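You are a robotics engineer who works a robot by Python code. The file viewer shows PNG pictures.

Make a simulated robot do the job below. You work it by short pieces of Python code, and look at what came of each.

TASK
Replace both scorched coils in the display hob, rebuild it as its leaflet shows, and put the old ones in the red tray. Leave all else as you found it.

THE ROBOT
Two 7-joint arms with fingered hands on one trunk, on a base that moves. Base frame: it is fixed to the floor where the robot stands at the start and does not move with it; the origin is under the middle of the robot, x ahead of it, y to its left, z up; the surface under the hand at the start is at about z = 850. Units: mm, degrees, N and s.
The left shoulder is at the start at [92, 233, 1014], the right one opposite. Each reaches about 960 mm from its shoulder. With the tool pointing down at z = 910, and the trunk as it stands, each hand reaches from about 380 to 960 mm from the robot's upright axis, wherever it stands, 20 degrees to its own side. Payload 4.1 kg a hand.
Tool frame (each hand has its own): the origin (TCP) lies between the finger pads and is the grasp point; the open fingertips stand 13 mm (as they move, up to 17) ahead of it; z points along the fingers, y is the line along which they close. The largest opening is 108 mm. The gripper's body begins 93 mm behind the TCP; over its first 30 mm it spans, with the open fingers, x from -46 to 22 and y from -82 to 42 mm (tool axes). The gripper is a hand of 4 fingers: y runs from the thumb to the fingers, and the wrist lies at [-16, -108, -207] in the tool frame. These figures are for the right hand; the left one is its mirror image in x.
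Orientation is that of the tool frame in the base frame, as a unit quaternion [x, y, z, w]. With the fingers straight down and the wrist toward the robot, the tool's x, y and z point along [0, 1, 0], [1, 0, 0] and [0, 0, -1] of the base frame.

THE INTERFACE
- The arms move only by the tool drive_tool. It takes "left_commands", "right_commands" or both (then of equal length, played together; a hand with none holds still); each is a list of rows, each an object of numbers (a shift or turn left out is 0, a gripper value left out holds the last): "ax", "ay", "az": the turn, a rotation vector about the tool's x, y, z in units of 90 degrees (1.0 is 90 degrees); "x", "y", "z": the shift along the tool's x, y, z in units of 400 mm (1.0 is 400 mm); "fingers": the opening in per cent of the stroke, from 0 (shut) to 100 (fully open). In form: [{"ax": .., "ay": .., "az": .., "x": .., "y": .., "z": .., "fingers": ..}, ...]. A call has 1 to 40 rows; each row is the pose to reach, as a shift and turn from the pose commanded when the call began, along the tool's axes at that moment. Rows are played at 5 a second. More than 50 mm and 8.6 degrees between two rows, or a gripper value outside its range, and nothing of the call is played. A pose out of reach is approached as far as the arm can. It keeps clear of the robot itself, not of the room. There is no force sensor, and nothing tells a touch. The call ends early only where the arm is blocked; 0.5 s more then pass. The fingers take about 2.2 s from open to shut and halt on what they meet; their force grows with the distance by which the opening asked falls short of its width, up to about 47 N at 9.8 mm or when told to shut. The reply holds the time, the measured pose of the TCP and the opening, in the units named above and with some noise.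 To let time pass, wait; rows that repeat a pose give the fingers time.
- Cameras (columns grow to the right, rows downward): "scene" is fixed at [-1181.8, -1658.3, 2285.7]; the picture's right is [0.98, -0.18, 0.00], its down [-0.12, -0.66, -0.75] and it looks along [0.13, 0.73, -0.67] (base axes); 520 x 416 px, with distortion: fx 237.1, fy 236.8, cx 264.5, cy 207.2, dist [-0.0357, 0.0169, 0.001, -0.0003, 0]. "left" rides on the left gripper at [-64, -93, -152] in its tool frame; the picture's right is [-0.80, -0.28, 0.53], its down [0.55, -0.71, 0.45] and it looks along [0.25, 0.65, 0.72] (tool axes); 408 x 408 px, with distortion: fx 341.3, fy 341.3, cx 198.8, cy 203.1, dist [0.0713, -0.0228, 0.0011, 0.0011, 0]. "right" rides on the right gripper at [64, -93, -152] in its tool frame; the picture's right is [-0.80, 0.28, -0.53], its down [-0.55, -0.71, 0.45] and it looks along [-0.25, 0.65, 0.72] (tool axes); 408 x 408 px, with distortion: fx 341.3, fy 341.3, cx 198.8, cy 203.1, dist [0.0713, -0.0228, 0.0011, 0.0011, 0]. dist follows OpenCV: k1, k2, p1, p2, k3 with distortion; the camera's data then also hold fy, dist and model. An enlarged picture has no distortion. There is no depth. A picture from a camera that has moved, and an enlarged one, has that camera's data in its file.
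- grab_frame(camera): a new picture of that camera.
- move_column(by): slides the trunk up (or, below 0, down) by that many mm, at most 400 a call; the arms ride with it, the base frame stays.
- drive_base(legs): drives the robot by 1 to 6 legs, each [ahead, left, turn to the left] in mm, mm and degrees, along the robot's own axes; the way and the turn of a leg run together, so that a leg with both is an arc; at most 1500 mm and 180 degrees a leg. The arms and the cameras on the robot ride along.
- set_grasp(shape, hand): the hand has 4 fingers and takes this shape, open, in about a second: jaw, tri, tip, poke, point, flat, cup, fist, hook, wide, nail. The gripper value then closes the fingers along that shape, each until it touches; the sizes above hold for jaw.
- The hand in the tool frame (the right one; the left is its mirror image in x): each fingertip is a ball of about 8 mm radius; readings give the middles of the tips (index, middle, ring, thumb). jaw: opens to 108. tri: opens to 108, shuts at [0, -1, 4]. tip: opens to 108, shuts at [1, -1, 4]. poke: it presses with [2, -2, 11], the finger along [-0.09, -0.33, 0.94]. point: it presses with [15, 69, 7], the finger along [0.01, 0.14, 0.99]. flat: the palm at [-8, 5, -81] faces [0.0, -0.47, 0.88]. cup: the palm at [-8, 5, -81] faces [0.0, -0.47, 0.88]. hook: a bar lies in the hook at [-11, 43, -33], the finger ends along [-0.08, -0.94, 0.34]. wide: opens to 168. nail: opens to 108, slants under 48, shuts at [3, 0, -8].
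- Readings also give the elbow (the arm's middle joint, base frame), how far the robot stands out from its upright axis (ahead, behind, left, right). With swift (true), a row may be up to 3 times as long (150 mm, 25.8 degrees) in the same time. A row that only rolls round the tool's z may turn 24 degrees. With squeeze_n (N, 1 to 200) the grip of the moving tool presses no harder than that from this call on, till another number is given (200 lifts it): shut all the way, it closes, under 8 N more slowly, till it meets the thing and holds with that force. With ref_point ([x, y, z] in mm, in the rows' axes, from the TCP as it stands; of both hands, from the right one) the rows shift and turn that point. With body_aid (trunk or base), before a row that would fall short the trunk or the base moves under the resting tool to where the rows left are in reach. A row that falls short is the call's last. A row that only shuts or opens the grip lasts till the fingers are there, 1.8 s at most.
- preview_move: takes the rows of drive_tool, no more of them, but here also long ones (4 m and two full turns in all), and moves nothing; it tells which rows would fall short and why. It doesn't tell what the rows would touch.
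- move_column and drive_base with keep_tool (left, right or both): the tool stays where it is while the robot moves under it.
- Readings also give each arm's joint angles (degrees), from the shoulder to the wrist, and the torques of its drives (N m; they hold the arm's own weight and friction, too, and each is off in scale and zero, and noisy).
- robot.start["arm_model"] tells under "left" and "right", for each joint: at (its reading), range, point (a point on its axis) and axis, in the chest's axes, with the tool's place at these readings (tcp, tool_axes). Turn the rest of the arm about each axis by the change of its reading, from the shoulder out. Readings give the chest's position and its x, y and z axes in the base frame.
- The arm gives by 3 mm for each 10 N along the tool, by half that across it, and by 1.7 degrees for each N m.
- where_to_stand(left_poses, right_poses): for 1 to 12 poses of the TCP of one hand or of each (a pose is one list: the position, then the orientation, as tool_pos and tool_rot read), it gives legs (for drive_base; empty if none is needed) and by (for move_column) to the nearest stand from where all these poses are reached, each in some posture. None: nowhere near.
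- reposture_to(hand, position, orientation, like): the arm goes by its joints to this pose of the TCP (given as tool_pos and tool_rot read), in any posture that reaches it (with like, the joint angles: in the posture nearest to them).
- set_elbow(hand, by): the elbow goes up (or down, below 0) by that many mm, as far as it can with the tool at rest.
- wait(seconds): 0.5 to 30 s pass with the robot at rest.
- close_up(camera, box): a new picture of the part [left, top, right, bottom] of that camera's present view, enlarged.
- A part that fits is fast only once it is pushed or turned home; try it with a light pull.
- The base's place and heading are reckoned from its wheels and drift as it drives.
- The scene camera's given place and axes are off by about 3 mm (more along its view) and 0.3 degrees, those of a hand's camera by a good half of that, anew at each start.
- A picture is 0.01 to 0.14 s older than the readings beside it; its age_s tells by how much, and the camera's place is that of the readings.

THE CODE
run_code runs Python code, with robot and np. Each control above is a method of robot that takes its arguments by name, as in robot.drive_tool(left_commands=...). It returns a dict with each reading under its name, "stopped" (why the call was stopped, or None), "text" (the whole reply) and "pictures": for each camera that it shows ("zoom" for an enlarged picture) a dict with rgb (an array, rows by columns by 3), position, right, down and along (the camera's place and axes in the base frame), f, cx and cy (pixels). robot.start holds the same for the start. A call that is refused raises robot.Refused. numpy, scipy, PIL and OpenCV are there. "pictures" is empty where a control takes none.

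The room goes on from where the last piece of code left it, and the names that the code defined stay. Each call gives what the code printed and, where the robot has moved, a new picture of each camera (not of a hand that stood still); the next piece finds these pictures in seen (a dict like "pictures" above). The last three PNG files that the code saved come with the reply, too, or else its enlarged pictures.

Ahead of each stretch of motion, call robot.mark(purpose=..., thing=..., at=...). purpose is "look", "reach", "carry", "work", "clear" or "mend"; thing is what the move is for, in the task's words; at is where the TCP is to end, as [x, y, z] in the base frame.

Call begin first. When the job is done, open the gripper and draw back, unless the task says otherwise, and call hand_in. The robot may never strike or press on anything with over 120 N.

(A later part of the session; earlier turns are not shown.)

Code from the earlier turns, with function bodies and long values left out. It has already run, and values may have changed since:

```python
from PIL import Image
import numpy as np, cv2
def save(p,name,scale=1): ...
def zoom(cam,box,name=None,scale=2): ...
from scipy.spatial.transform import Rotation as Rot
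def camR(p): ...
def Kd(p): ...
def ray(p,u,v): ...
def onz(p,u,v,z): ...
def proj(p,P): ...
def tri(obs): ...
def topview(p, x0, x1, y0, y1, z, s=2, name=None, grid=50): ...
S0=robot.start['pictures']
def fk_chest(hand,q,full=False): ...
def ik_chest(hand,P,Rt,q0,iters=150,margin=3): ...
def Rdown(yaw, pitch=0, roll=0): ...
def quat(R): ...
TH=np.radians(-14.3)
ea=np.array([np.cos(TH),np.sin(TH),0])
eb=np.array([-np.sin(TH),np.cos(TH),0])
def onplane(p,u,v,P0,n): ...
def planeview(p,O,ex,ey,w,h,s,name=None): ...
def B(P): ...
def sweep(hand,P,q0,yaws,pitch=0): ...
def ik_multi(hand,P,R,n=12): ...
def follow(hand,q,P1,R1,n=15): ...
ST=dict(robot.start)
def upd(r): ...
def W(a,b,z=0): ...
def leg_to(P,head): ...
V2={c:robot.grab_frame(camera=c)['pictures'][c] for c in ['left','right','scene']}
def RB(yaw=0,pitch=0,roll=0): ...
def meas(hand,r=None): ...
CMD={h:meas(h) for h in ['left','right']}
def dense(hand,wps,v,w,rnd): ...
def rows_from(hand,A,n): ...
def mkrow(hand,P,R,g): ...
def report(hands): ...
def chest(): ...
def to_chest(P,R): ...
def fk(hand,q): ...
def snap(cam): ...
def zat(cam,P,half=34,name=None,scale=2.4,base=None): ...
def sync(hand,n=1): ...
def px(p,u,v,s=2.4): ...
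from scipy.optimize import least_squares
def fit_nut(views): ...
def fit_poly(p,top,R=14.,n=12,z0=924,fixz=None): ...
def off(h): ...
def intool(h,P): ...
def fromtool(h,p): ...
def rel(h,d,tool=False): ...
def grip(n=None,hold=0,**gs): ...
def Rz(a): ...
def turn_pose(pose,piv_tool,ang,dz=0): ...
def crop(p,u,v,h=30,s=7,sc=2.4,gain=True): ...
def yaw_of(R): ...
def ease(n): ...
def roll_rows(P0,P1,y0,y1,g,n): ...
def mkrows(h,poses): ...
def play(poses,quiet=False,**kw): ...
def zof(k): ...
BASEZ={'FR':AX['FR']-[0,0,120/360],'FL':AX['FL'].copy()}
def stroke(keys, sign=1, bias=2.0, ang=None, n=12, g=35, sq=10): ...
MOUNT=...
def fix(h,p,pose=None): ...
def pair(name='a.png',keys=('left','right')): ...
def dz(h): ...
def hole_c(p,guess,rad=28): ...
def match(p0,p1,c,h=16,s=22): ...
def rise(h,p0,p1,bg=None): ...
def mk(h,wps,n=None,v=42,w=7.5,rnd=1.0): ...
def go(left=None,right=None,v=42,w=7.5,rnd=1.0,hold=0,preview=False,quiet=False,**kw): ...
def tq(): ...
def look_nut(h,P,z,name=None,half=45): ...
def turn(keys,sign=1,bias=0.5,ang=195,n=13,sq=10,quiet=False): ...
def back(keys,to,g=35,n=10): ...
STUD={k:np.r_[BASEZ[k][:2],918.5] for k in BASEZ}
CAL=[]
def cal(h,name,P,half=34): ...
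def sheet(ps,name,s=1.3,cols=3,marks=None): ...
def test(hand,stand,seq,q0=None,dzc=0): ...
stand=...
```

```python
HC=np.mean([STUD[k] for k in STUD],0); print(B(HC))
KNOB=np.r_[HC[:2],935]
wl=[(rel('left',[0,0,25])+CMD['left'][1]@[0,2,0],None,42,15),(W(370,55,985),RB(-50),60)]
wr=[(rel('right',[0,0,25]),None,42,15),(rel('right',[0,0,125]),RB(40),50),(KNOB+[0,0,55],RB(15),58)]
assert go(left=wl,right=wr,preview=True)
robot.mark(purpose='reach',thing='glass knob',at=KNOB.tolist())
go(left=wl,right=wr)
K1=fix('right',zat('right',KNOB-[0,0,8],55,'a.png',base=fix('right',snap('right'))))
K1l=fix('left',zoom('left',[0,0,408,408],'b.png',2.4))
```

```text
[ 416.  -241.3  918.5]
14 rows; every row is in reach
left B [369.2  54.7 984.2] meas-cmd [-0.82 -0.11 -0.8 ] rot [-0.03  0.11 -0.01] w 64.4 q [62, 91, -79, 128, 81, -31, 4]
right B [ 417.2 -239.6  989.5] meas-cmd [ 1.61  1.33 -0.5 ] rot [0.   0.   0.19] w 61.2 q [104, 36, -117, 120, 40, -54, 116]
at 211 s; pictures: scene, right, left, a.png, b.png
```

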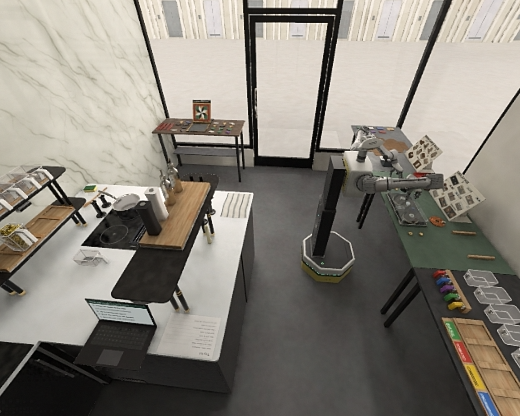

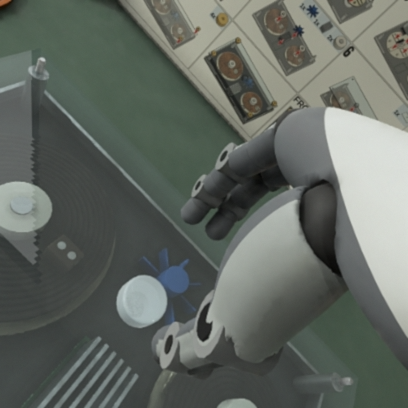

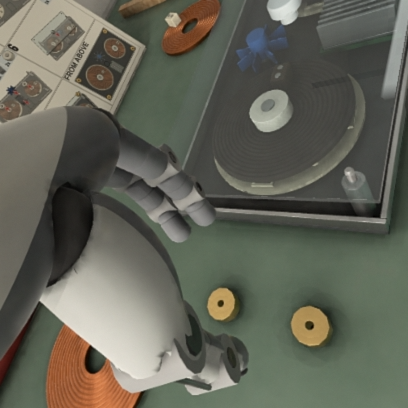

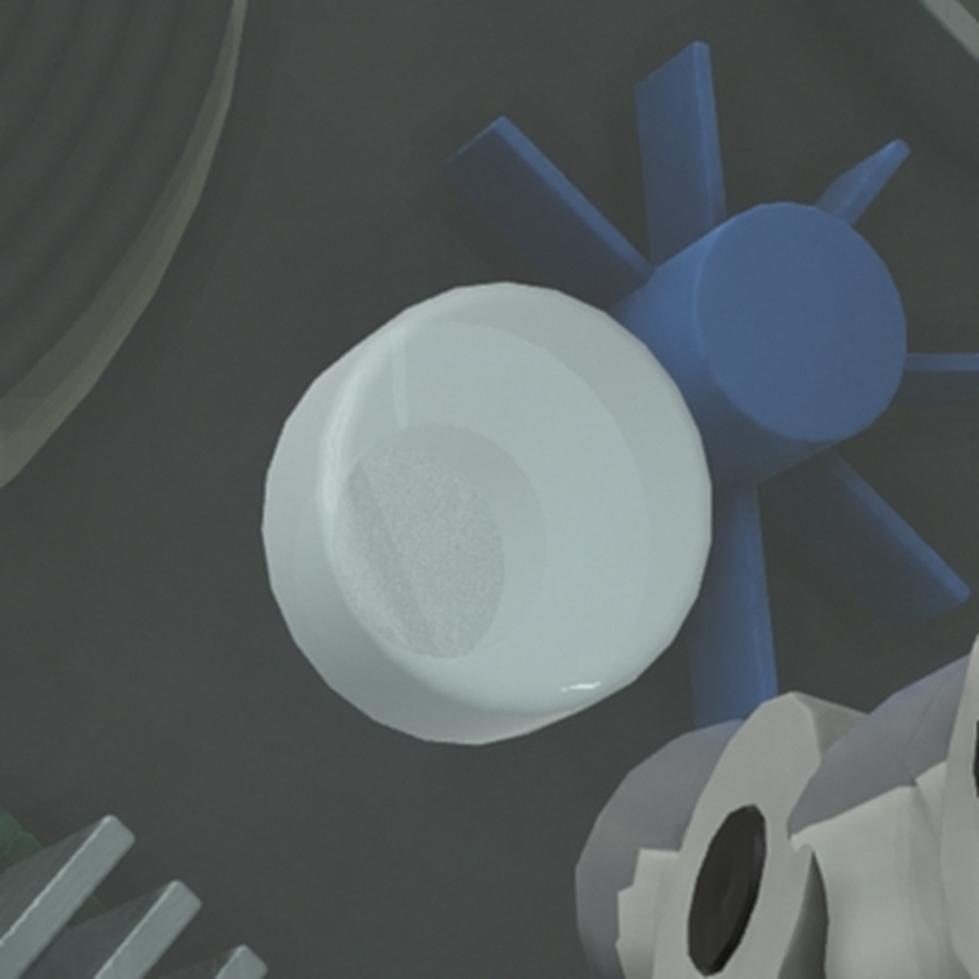

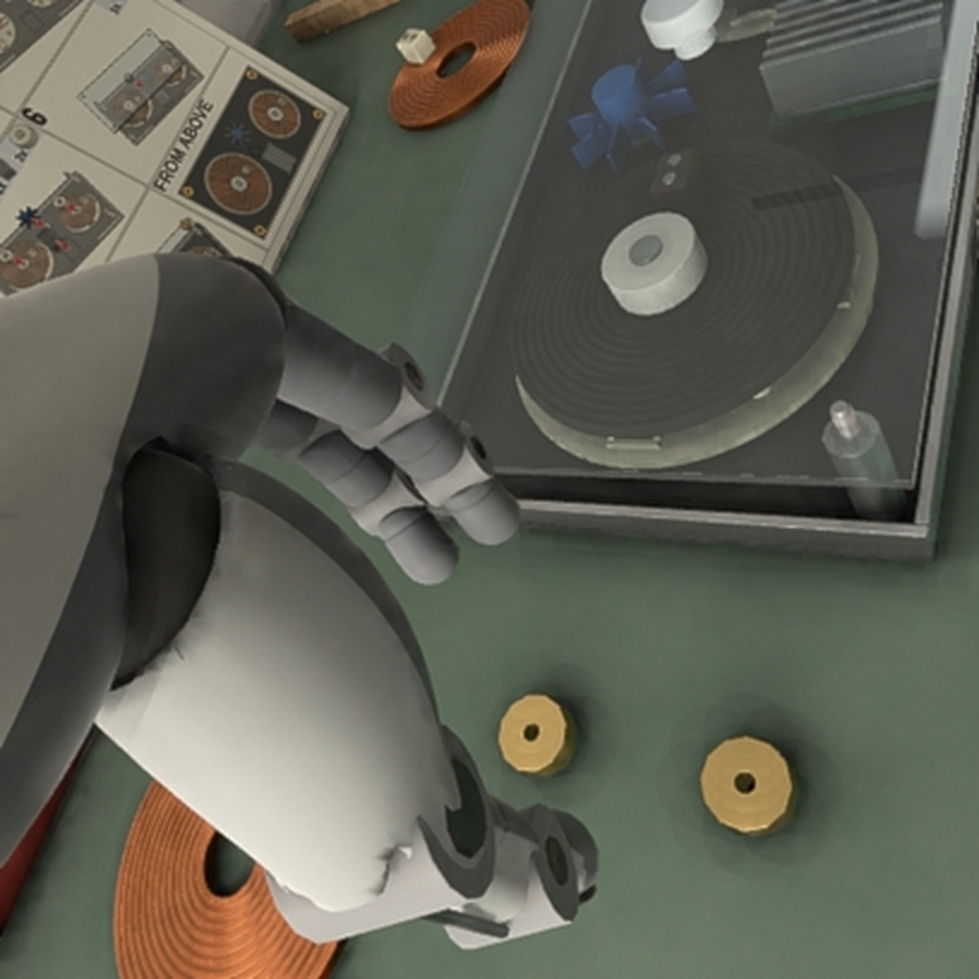

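```python
cal('right','FL',STUD['FL']); cal('right','FR',STUD['FR']); cal('left','NL',STUD['NL']); cal('left','capL',W(418,-133,897)); cal('right','capL',W(418,-133,897)); K2=cal('left','knob',KNOB-[0,0,12])
sheet(CAL[8:],'a.png',s=1.3,cols=3,marks=[[STUD.get(p['name'],W(418,-133,897))] for p in CAL[8:]])
def circ_res(p,uv,c,R):
    X=onz(p,uv[0],uv[1],c[2]); return np.hypot(*(X-c)[:2])-R
top=[(500,282),(600,308),(675,385),(711,500),(690,595),(630,678)]; bot=[(264,520),(290,640),(380,722),(465,744),(300,402)]
stem=[(503,560),(445,658),(395,447),(337,520),(470,485),(375,625)]
def res(x):
    return [circ_res(K1,px(K1,*u)[1:],np.r_[x[:2],x[2]],x[4]) for u in top]+[circ_res(K1,px(K1,*u)[1:],np.r_[x[:2],x[3]],x[4]) for u in bot]+[circ_res(K1,px(K1,*u)[1:],np.r_[x[:2],909.5],x[5]) for u in stem]
s=least_squares(res,[*HC[:2],932,920,16,9]); print(s.x,B([*s.x[:2],0]),s.fun.round(1))
```

```text
[ 343.95 -337.85  929.18  917.12   15.96    7.58] [ 416.7 -242.4    0. ] [ 0.1  0.2 -0.   0.  -0.3  0.  -0.2  0.2 -0.   0.2 -0.  -0.3  1.   0.9 -0.3 -0.6 -0.6]
at 211 s; pictures: a.png
```

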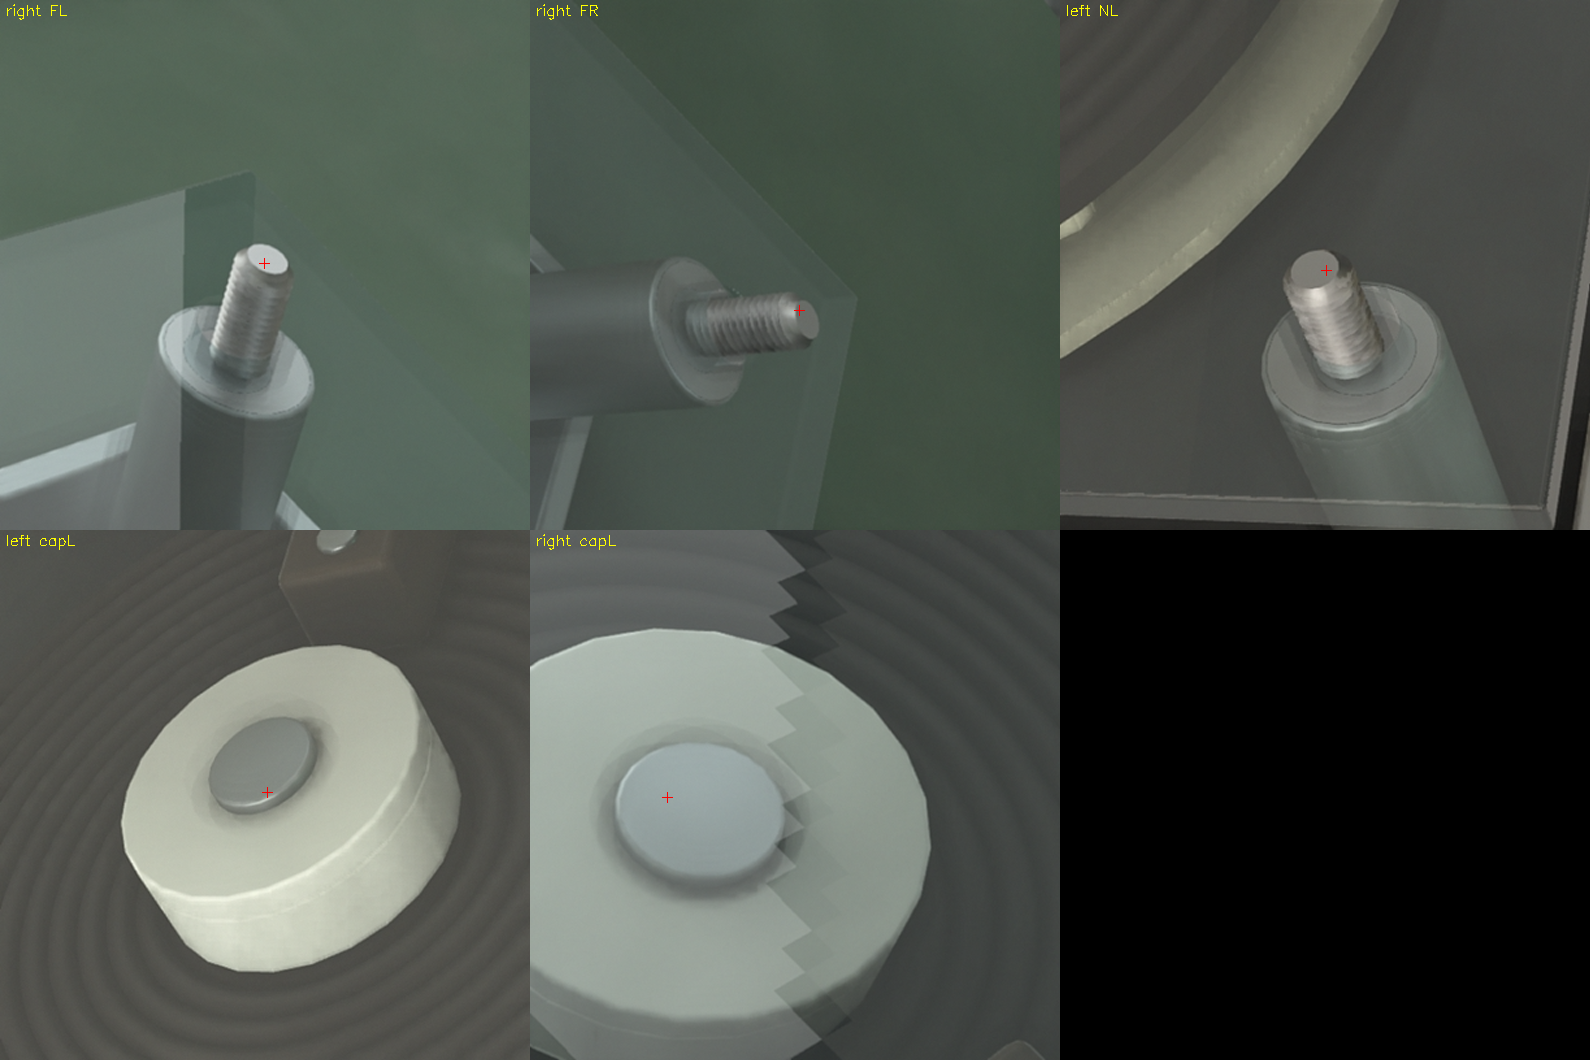

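```python
def loc(u,v,i,s,cols): 
    n=int(round(408*s)); return ((u-(i%cols)*n+0.5)/s-0.5,(v-(i//cols)*n+0.5)/s-0.5)
OBS=[(CAL[0],(191.5,205)),(CAL[1],(195,205)),(CAL[2],(248,202)),(CAL[3],(200,200)),(CAL[4],(199,195)),(CAL[5],(183,189)),(CAL[6],(203,205)),(CAL[7],(220,101))]
for i,uv in enumerate([(267.5,259),(808,319),(1315,269),(262,762),(701,810)]): OBS.append((CAL[8+i],loc(*uv,i,1.3,3)))
SG={'FL':(1,1),'FR':(1,-1),'NL':(-1,1),'NR':(-1,-1)}
def hobpt(H,a,b,z): 
    t=np.radians(H[2]); return W(H[0]+a*np.cos(t)-b*np.sin(t),H[1]+a*np.sin(t)+b*np.cos(t),z)
M1={h:dict(MOUNT[h]) for h in MOUNT}
def mount_of(h,x):
    Rr=Rot.from_rotvec(np.radians(x[3:6])).as_matrix(); m=M1[h]
    # turn about the TCP, so that the view of the TCP stays
    return dict(position=Rr@m['position']+x[:3],right=Rr@m['right'],down=Rr@m['down'],along=Rr@m['along'])
def with_mount(p,m,d=np.zeros(3)):
    P,R=p['pose']; q=dict(p); q['position']=P+d+R@m['position']
    for k in ('right','down','along'): q[k]=R@m[k]
    return q
def rayres(p,uv,X):
    o,r=ray(p,*uv); d=X-o; e=d-r*(d@r); return [e@p['right'],e@p['down']]
def res(x):
    H=x[:3]; ms={'left':mount_of('left',x[9:15]),'right':mount_of('right',x[15:21])}; out=[]
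    for p,uv in OBS:
        X=hobpt(H,SG[p['name']][0]*x[3],SG[p['name']][1]*x[4],x[5]) if p['name'] in SG else W(*x[6:9])
        out+=[e/0.45 for e in rayres(with_mount(p,ms[p['hand']]),uv,X)]
    for k in SG: out+=list((hobpt(H,SG[k][0]*x[3],SG[k][1]*x[4],0)-BASEZ[k])[:2]/0.7)
    out+=list(x[9:12]/0.8)+list(x[12:15]/0.25)+list(x[15:18]/0.8)+list(x[18:21]/0.25)
    return np.array(out)
s=least_squares(res,np.r_[416,-241,-1.1,92,192,919,418,-135,899,np.zeros(12)]); print(s.x[:9],s.x[9:15],s.x[15:]); print((s.fun[:26]*0.45).round(2))
```

```text
[ 415.85 -241.23   -1.1    91.92  192.33  919.34  418.05 -136.12  899.37] [-0.3  -0.54  0.21 -0.12 -0.    0.13] [-0.18 -0.31 -0.21 -0.11  0.08 -0.18]
[ 0.67 -0.07 -0.1  -0.19  0.33  0.37  0.31  0.08 -0.39  0.12  0.06  0.15  0.43  0.08 -0.21 -0.04 -0.26  0.15 -0.18 -0.19  0.01 -0.25 -0.4  -0.07 -0.1  -0.16]
at 211 s; pictures: none, as the robot has not moved
```

```python
XB=s.x.copy()
MOUNT['left']=mount_of('left',XB[9:15]); MOUNT['right']=mount_of('right',XB[15:21])
HOB=XB[:3].copy(); ZT=919.3
def studs(): return {k:hobpt(HOB,SG[k][0]*92,SG[k][1]*192,ZT) for k in SG}
STUD=studs()
K1=fix('right',K1,K1['pose'])
def res(x):
    return [circ_res(K1,px(K1,*u)[1:],np.r_[x[:2],929.3],x[2]) for u in top]+[circ_res(K1,px(K1,*u)[1:],np.r_[x[:2],917.3],x[2]) for u in bot]
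s=least_squares(res,[*HC[:2],16]); print(B([*s.x[:2],0]),s.x[2])
GK=(hobpt(HOB,0,0,924.0)-RB(15)@[-0.4,0.7,0],RB(15))
go(right=[(GK[0]+[0,0,25],None,46),(GK[0],None,44,12)],v=25)
pair('a.png',('right',))
grip(n=35,right=0,hold=1); tq()
G0=pair('b.png',('right',))['right']
```

```text
[ 416.6 -242.5    0. ] 15.973931883818215
right B [ 415.3 -239.7  923.8] meas-cmd [ 0.53  1.27 -0.2 ] rot [0.   0.   0.19] w 46.7 q [97, 32, -119, 116, 32, -55, 119]
right B [ 415.  -239.7  923.5] meas-cmd [ 0.23  1.27 -0.5 ] rot [-0.08  0.08  0.19] w 23.2 q [97, 32, -119, 116, 32, -55, 119]
  tips [[10.1, 19.1, 5.3], [-8.7, 19.5, 4.0], [-27.5, -8.3, -58.9], [-1.1, -23.0, 3.9]]
left [12.21, 7.18, 9.02, -0.08, -0.56, 1.2, -0.05]
right [20.62, 6.94, 6.11, -1.12, -1.0, -0.31, 0.06]
at 214 s; pictures: scene, right, a.png, b.png
```

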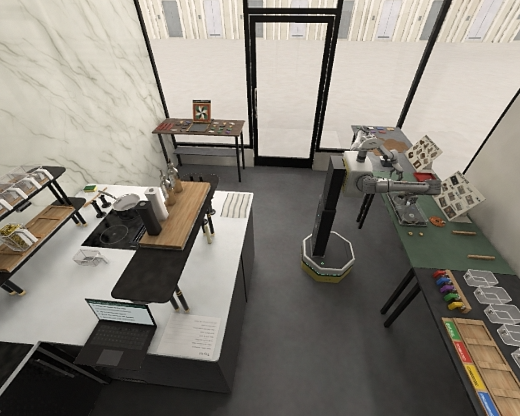

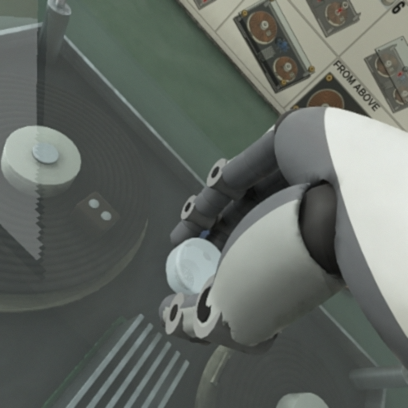

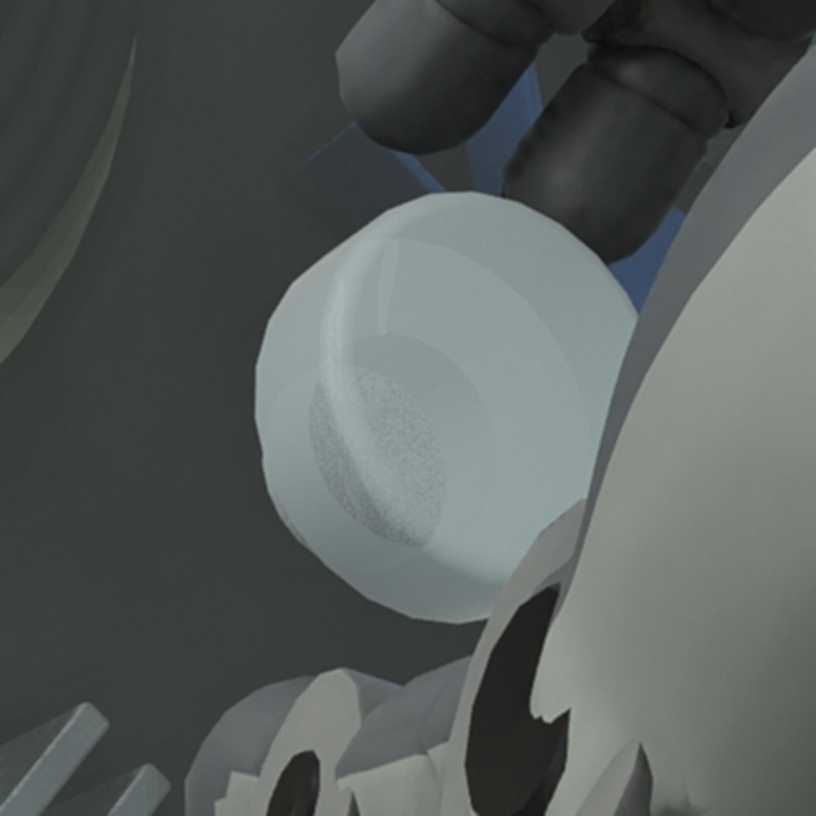

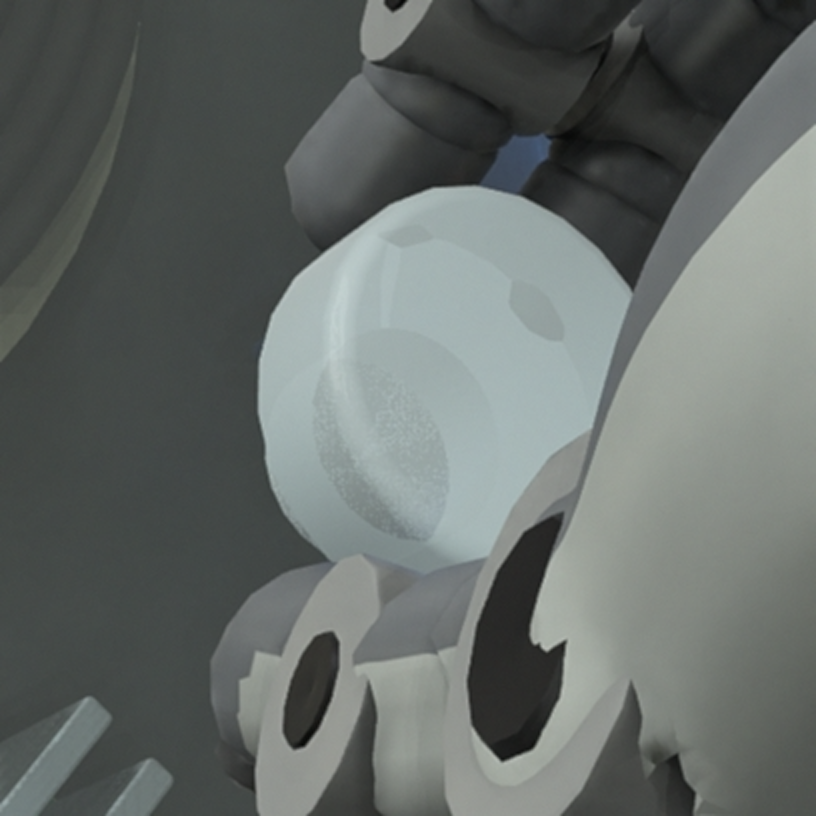

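```python
G0f=fix('right',zoom('right',[0,0,408,408])); G0l=fix('left',zat('left',STUD['NL'],34,base=fix('left',snap('left'))))
robot.mark(purpose='carry',thing='glass top',at=(GK[0]+[0,0,30]).tolist())
go(right=[(GK[0]+[0,0,16],None,None,3),(GK[0]+[0,0,30],None,None,7)],rnd=0.5); tq()
G1=pair('a.png',('right',))['right']
G1f=fix('right',zoom('right',[0,0,408,408],'b.png',2.4))
G1l=fix('left',zoom('left',[290,100,408,240],'c.png',2.4))
```

```text
right B [ 415.6 -240.2  952.2] meas-cmd [ 0.73  0.67 -1.8 ] rot [-0.    0.16  0.19] w 17.6 q [100, 34, -118, 118, 36, -55, 118]
left [11.98, 6.67, 9.01, 0.29, -0.53, 1.17, -0.05]
right [23.4, 7.53, 8.62, -2.94, -1.81, -0.62, 0.09]
at 216 s; pictures: scene, right, a.png, b.png, c.png
```

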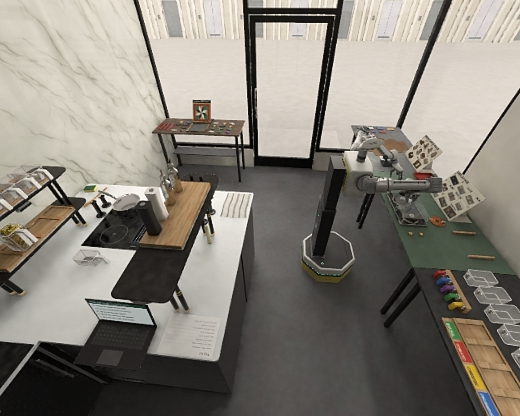

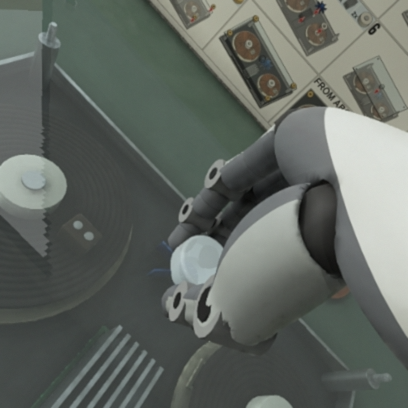

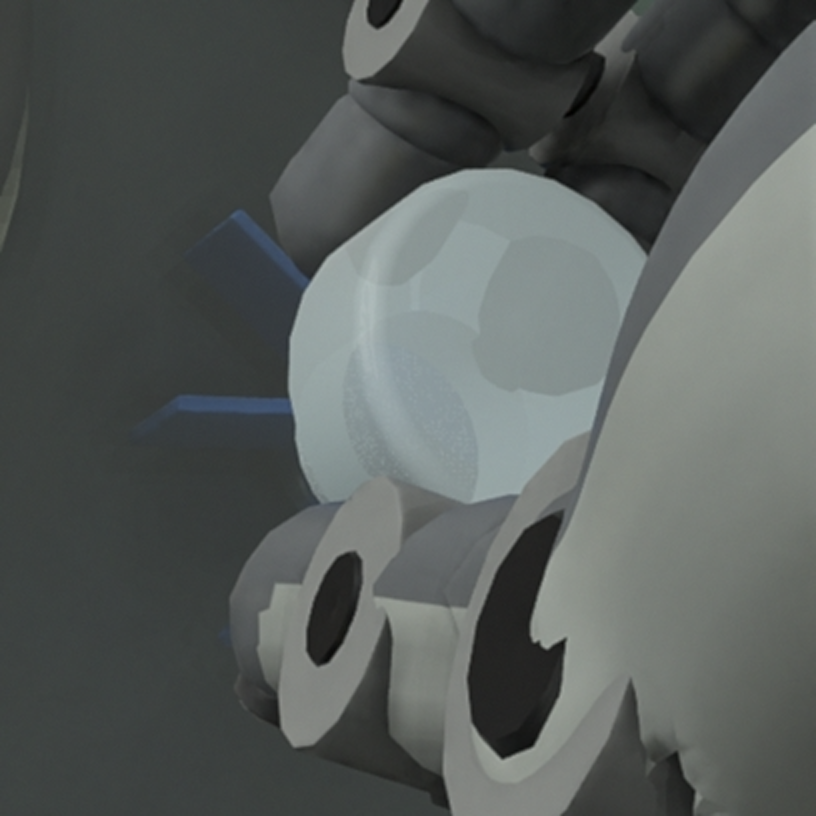

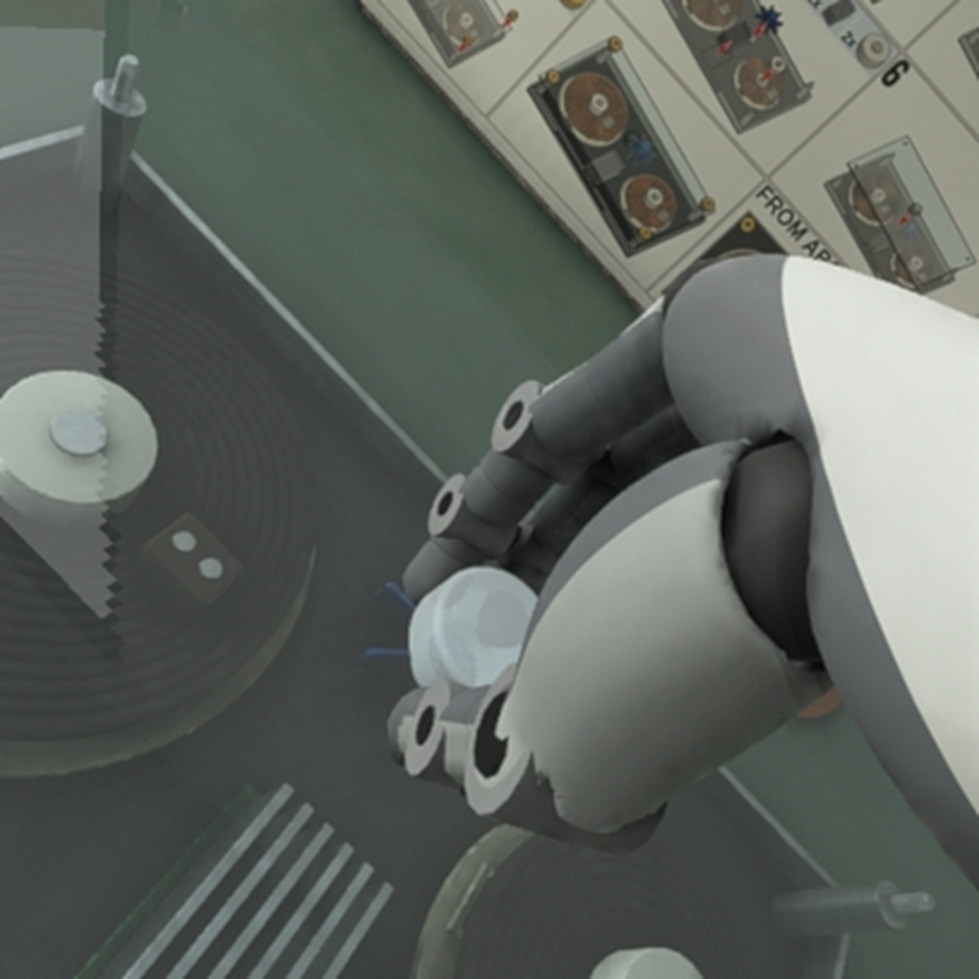

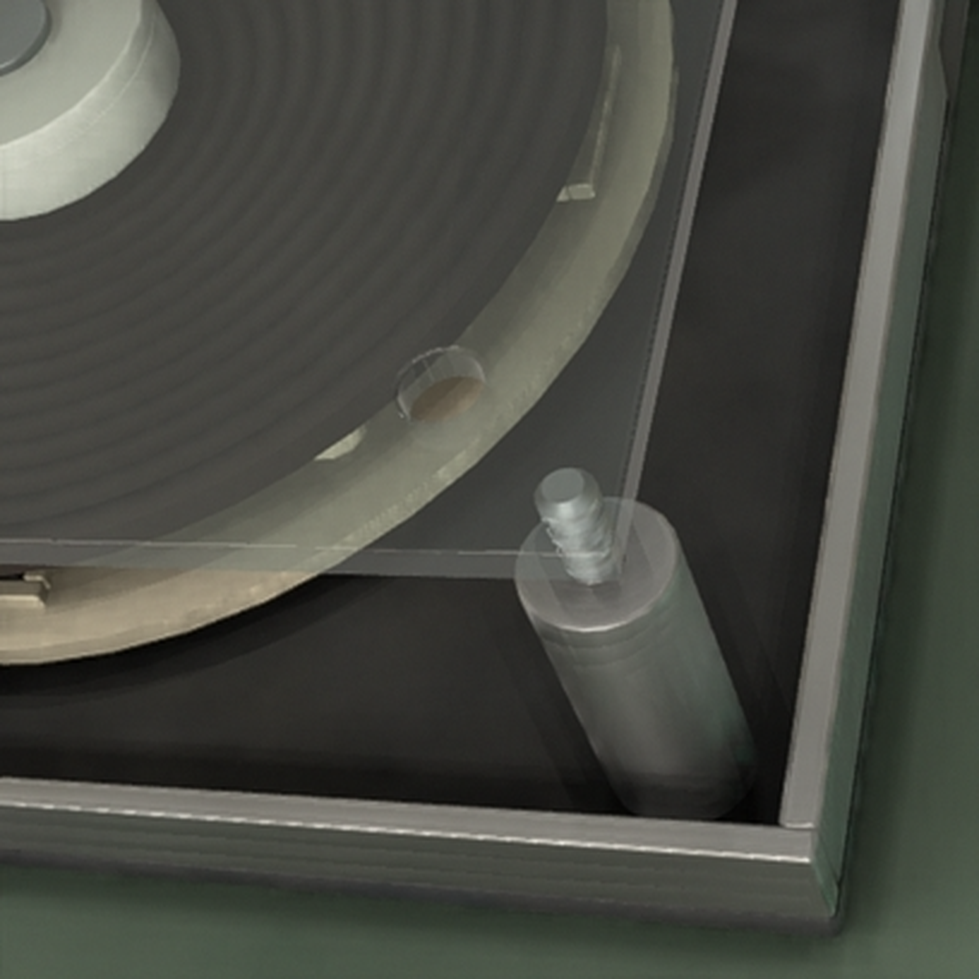

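```python
def inhob(P,H=None):
    H=HOB if H is None else H; b=np.array([P@ea-H[0],P@eb-H[1]]); t=np.radians(H[2])
    return np.round([b[0]*np.cos(t)+b[1]*np.sin(t),-b[0]*np.sin(t)+b[1]*np.cos(t),P[2]],2)
for i in range(len(CAL)): CAL[i]=dict(fix(CAL[i]['hand'],CAL[i],CAL[i]['pose']))
print('corner NL',inhob(onz(CAL[10],*loc(1543,507,2,1.3,3),909.3)),'FL',inhob(onz(CAL[8],*loc(254,171,0,1.3,3),909.3)),'FR',inhob(onz(CAL[9],*loc(858,298,1,1.3,3),909.3)))
for z in (935,938,941,944): print(z,'hole',inhob(onz(*px(G1l,440,386),z)),'corner',inhob(onz(*px(G1l,620,553),z)))
print(ST['right_fingertips'])
def enh(p,name,s=2.4,k=3.0):
    im=p['rgb'].astype(np.float32); im=cv2.GaussianBlur(im,(0,0),0.7); bl=cv2.GaussianBlur(im,(0,0),6)
    out=np.clip(110+0.4*(bl-110)+k*(im-bl),0,255).astype(np.uint8); out=cv2.resize(out,None,fx=s,fy=s,interpolation=cv2.INTER_CUBIC)
    if name: Image.fromarray(out).save(name)
    return out
g1=fix('right',zoom('right',[0,0,140,140])); enh(g1,'a.png',k=5)
g2=fix('right',zoom('right',[290,290,408,408])); enh(g2,'b.png',k=5)
g3=fix('left',zoom('left',[150,0,408,258])); enh(g3,'c.png',k=4);
```

```text
corner NL [-110.77  210.28  909.3 ] FL [109.07 210.28 909.3 ] FR [ 109.12 -209.73  909.3 ]
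935 hole [-83.71 190.78 935.  ] corner [-102.52  209.2   935.  ]
938 hole [-84.82 192.77 938.  ] corner [-103.34  210.92  938.  ]
941 hole [-85.93 194.77 941.  ] corner [-104.17  212.64  941.  ]
944 hole [-87.03 196.77 944.  ] corner [-104.99  214.36  944.  ]
[[10.6, 15.2, 3.3], [-10.0, 15.9, 4.6], [-27.2, -4.7, -71.1], [0.5, -18.2, 2.2]]
at 216 s; pictures: a.png, b.png, c.png
```

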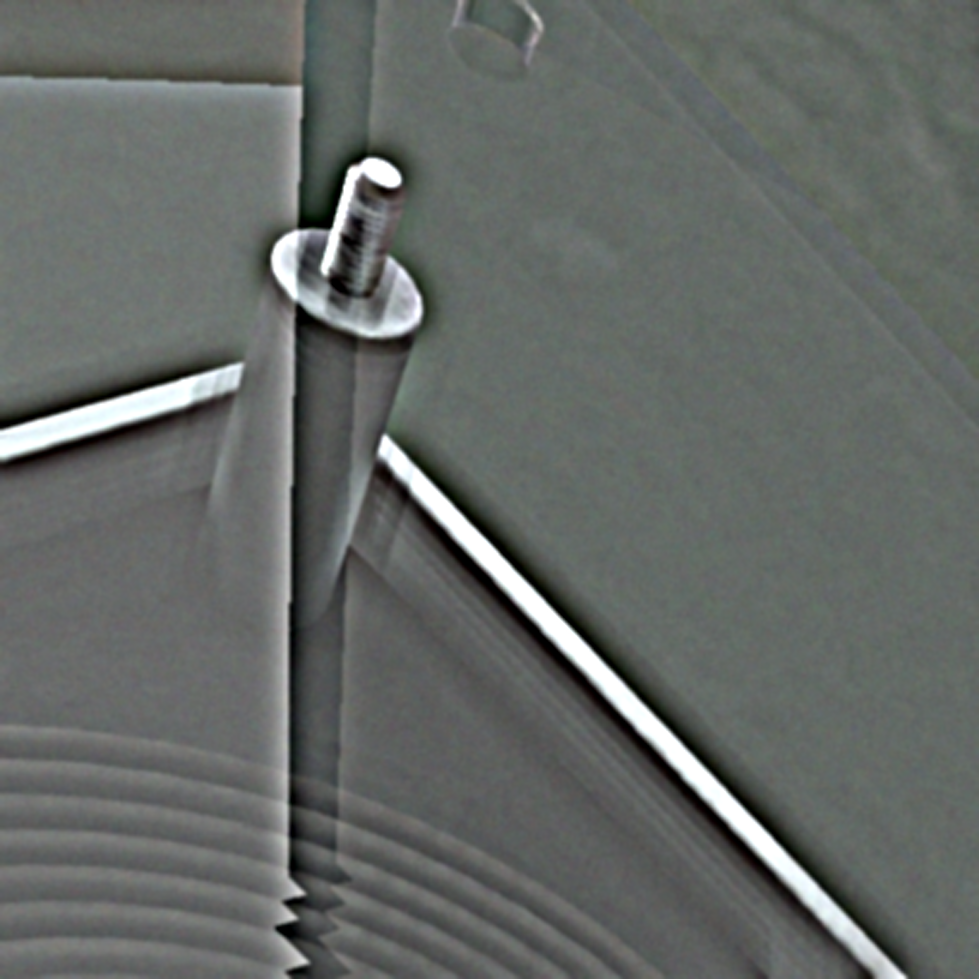

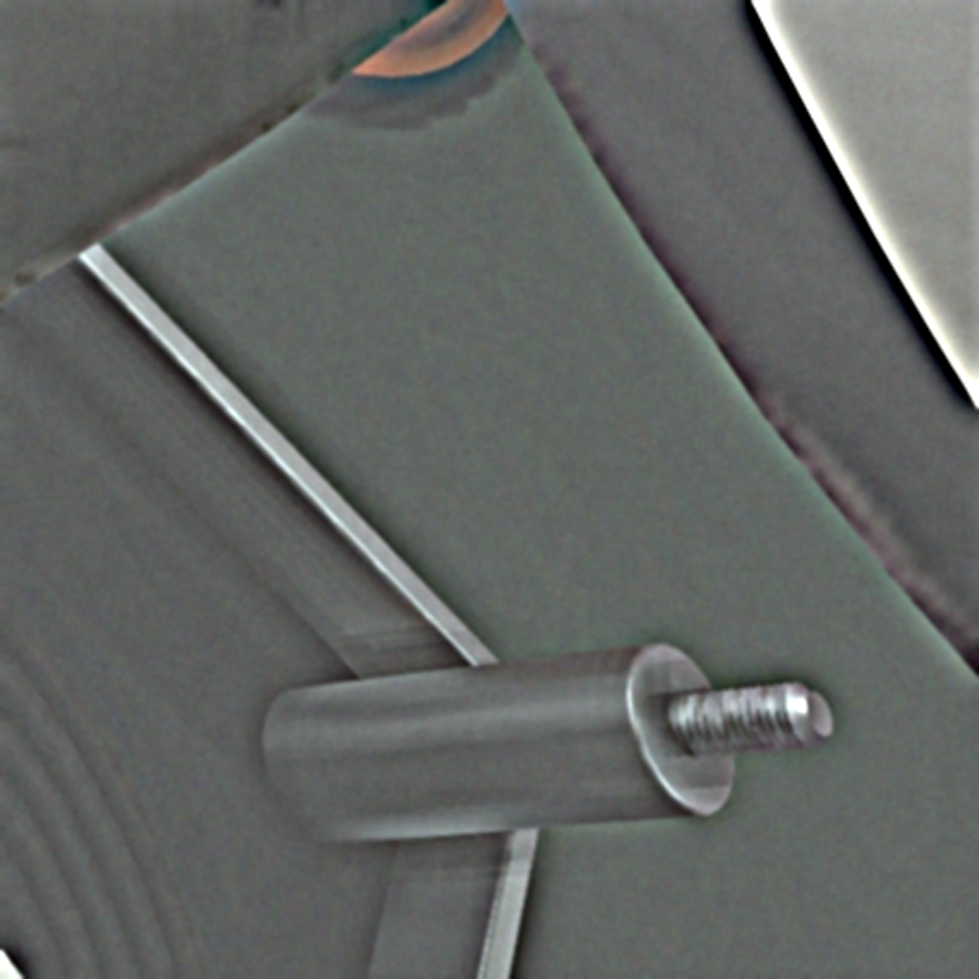

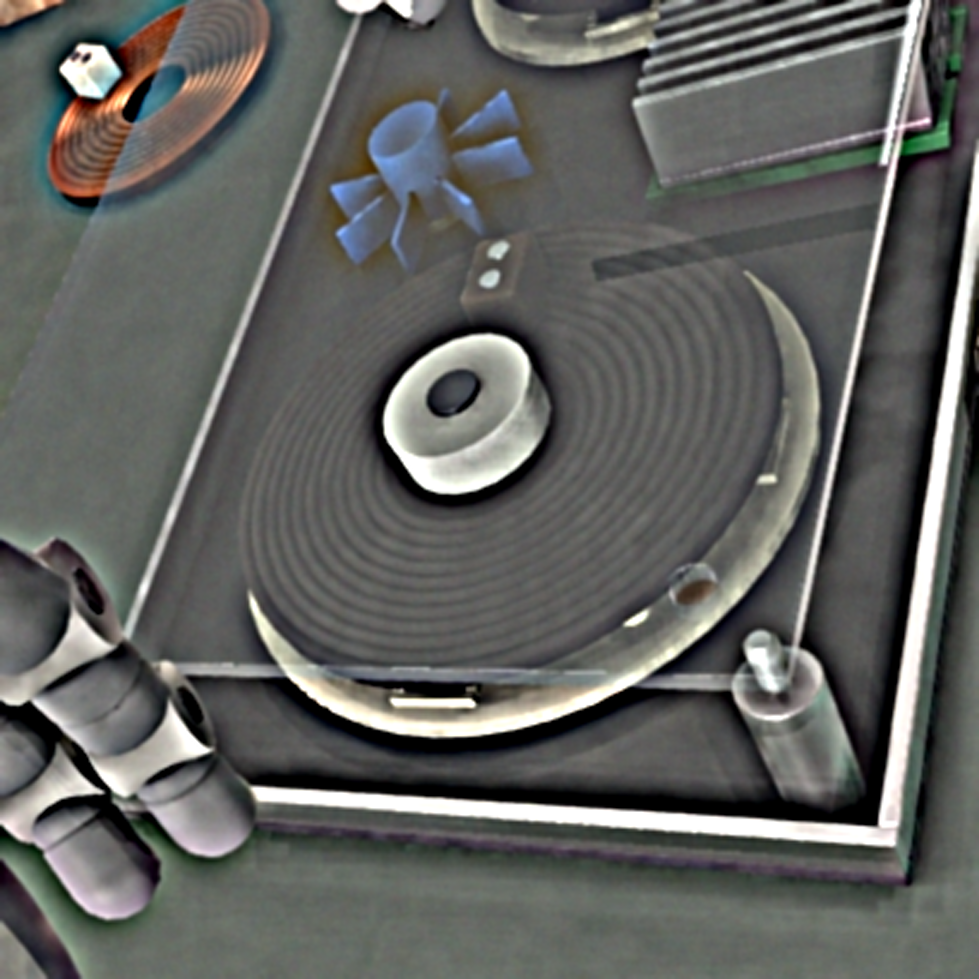

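```python
def gpose(x):  # x: hob-frame a,b, z of the top face, yaw, roll about a, pitch about b (degrees)
    Rh=Rz(np.degrees(TH)+HOB[2]); R=Rh@Rot.from_euler('zxy',[x[3],x[4],x[5]],degrees=True).as_matrix()
    return hobpt(HOB,x[0],x[1],x[2]),R
GL={'far':([110,0,0],[0,1,0]),'near':([-110,0,0],[0,1,0]),'left':([0,210,0],[1,0,0]),'right':([0,-210,0],[1,0,0])}
def fit_glass(pts,lines,x0,prior=None):
    def res(x):
        P,R=gpose(x); out=[]
        for p,uv,m in pts: out+=rayres(p,px(p,*uv)[1:],P+R@np.array(m,float))
        for p,uv,nm,dz_ in lines:
            o,r=ray(p,*px(p,*uv)[1:]); A=P+R@(np.array(GL[nm][0],float)+[0,0,dz_]); d=R@np.array(GL[nm][1],float); n=np.cross(r,d); out.append((A-o)@n/np.linalg.norm(n))
        if prior: out+=list(prior(x))
        return np.array(out)
    s=least_squares(res,x0); return s.x,s.fun.round(2)
# stem base centre in the grip picture (2x)
pts=[(G1l,(440,386),(-92,192,0)),(G1l,(620,553),(-110,210,0)),(g1,(490,52),(92,192,-4)),(G1,(411*1.2,440*1.2),(0,0,0))]
lines=[(g1,(598,0),'far',0),(g1,(979,380),'far',0),(G1l,(0,539),'left',0),(G1l,(722,0),'near',0),(g3,(180,662),'left',0),(g3,(190,0),'far',0),(g3,(912,0),'near',0)]
xg,e=fit_glass(pts,lines,[0,0,940,-2,0,0]); print(xg,e)
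Pg,Rg=gpose(xg); print('in tool',CMD['right'][1].T@(Pg-CMD['right'][0]))
```

```text
[  6.94  -3.27 935.89  -0.38   0.    -1.45] [ 0.57 -0.43 -0.26 -0.61  0.18  1.42 -1.86 -0.44  1.37 -0.77  0.22  0.36 -0.36  1.07 -0.24]
in tool [-5.43  6.5  18.11]
at 216 s; pictures: none, as the robot has not moved
```

```python
def sag(p,d): q=dict(p); q['position']=p['position']+d; return q
sg=np.array([0,0,-2.0])
pts2=[(sag(p,sg) if p['hand']=='right' else p,u,m) for p,u,m in pts]; lines2=[(sag(p,sg) if p['hand']=='right' else p,u,n,d) for p,u,n,d in lines]
def pri(x):
    t=CMD['right'][1].T@(gpose(x)[0]-CMD['right'][0]-sg); return [(t[0]+0.4)*1.5,(t[1]-0.7)*1.5]
xg,e=fit_glass(pts2,lines2,[0,0,940,-2,0,0],pri); print(xg,e)
Pg,Rg=gpose(xg); print('in tool',CMD['right'][1].T@(Pg-CMD['right'][0]-sg))
print({k:inhob(Pg+Rg@[SG[k][0]*92,SG[k][1]*192,-4]) for k in SG})
print('bin',B(tri([(V2['right'],178,226),(S0['scene'],464,280)])[0]))
pbz=zoom('scene',[440,230,520,300],'a.png',2)
```

```text
[  0.09  -0.66 945.39  -1.86  -1.58   1.21] [-0.32 -0.97 -1.05 -0.31 -0.67  0.62 -1.32 -1.04  0.95 -0.72 -0.11  0.2  -0.69  0.96 -1.82 -0.99 -0.15]
in tool [-1.06  0.6   6.61]
{'FL': array([ 98.06, 188.06, 934.11]), 'FR': array([  85.81, -195.59,  944.94]), 'NL': array([-85.81, 194.04, 937.84]), 'NR': array([ -98.06, -189.61,  948.67])}
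bin [ 601.7 -922.1  816.8]
at 216 s; pictures: a.png
```

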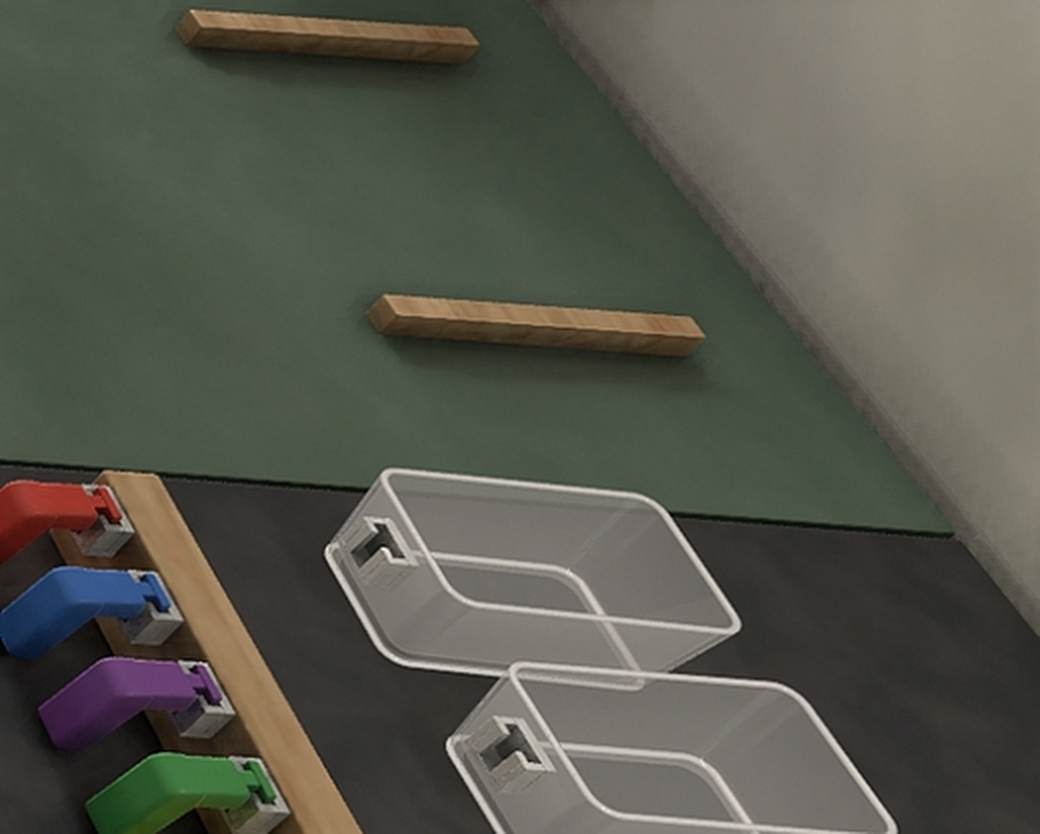

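```python
def drive_to(a,b,head=None,**kw):
    x0,y0,h0=ST['robot x, y, heading']; c0,C0_=chest()
    L=leg_to(W(a,b),h0 if head is None else head)
    r=upd(robot.drive_base(legs=[L],**kw)); x1,y1,h1=ST['robot x, y, heading']
    print('leg',np.round(L,1),'now',B([x1,y1,0]),h1)
    for h in CMD:
        P,R=CMD[h]; Rr=Rz(h1-h0); CMD[h]=(Rr@(P-[x0,y0,0])+[x1,y1,0],Rr@R)
    report(['left','right']); return r
BAT=W(788,-648,0)
robot.mark(purpose='carry',thing='glass top',at=(BAT+[0,0,885]).tolist())
go(right=[(rel('right',W(0,-10,25)),None),(rel('right',W(10,-90,30)),None)],v=22)
drive_to(-80,-306)
wr=[(W(590,-600,980),None),(W(700,-648,960),RB(17)),(BAT+[0,0,925],None,None,25)]
assert go(right=wr,v=32,preview=True)
go(right=wr,v=32,rnd=1.5); tq()
B1=fix('right',zoom('right',[0,0,408,408],'a.png',2.4))
zoom('scene',[425,205,512,275],'b.png',2);
```

```text
right B [ 426.2 -329.3  982.2] meas-cmd [ 1.47  1.36 -1.8 ] rot [-0.    0.16  0.19] w 17.7 q [102, 48, -122, 124, 33, -49, 112]
leg [ 91. -39.   0.] now [ -77.7 -302.3    0. ] -14.6
left B [461.2  14.9 984.6] meas-cmd [-2.41 -4.66 -0.4 ] rot [-0.03  0.11  0.03] w 64.4 q [62, 91, -79, 128, 81, -31, 4]
right B [ 518.5 -368.6  983.5] meas-cmd [-0.3  -2.72 -0.5 ] rot [-0.    0.16  0.09] w 17.7 q [102, 48, -122, 124, 33, -50, 112]
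18 rows; every row is in reach
right B [ 788.5 -649.2  924.4] meas-cmd [ 0.17 -1.24 -0.6 ] rot [-0.08  0.08  0.13] w 17.7 q [80, 43, -100, 48, 110, -30, -1]
left [10.95, 6.57, 9.26, 0.86, -0.68, 1.04, 0.05]
right [32.08, 11.11, 6.74, -5.3, -1.4, 1.38, 0.13]
at 225 s; pictures: scene, right, left, a.png, b.png
```

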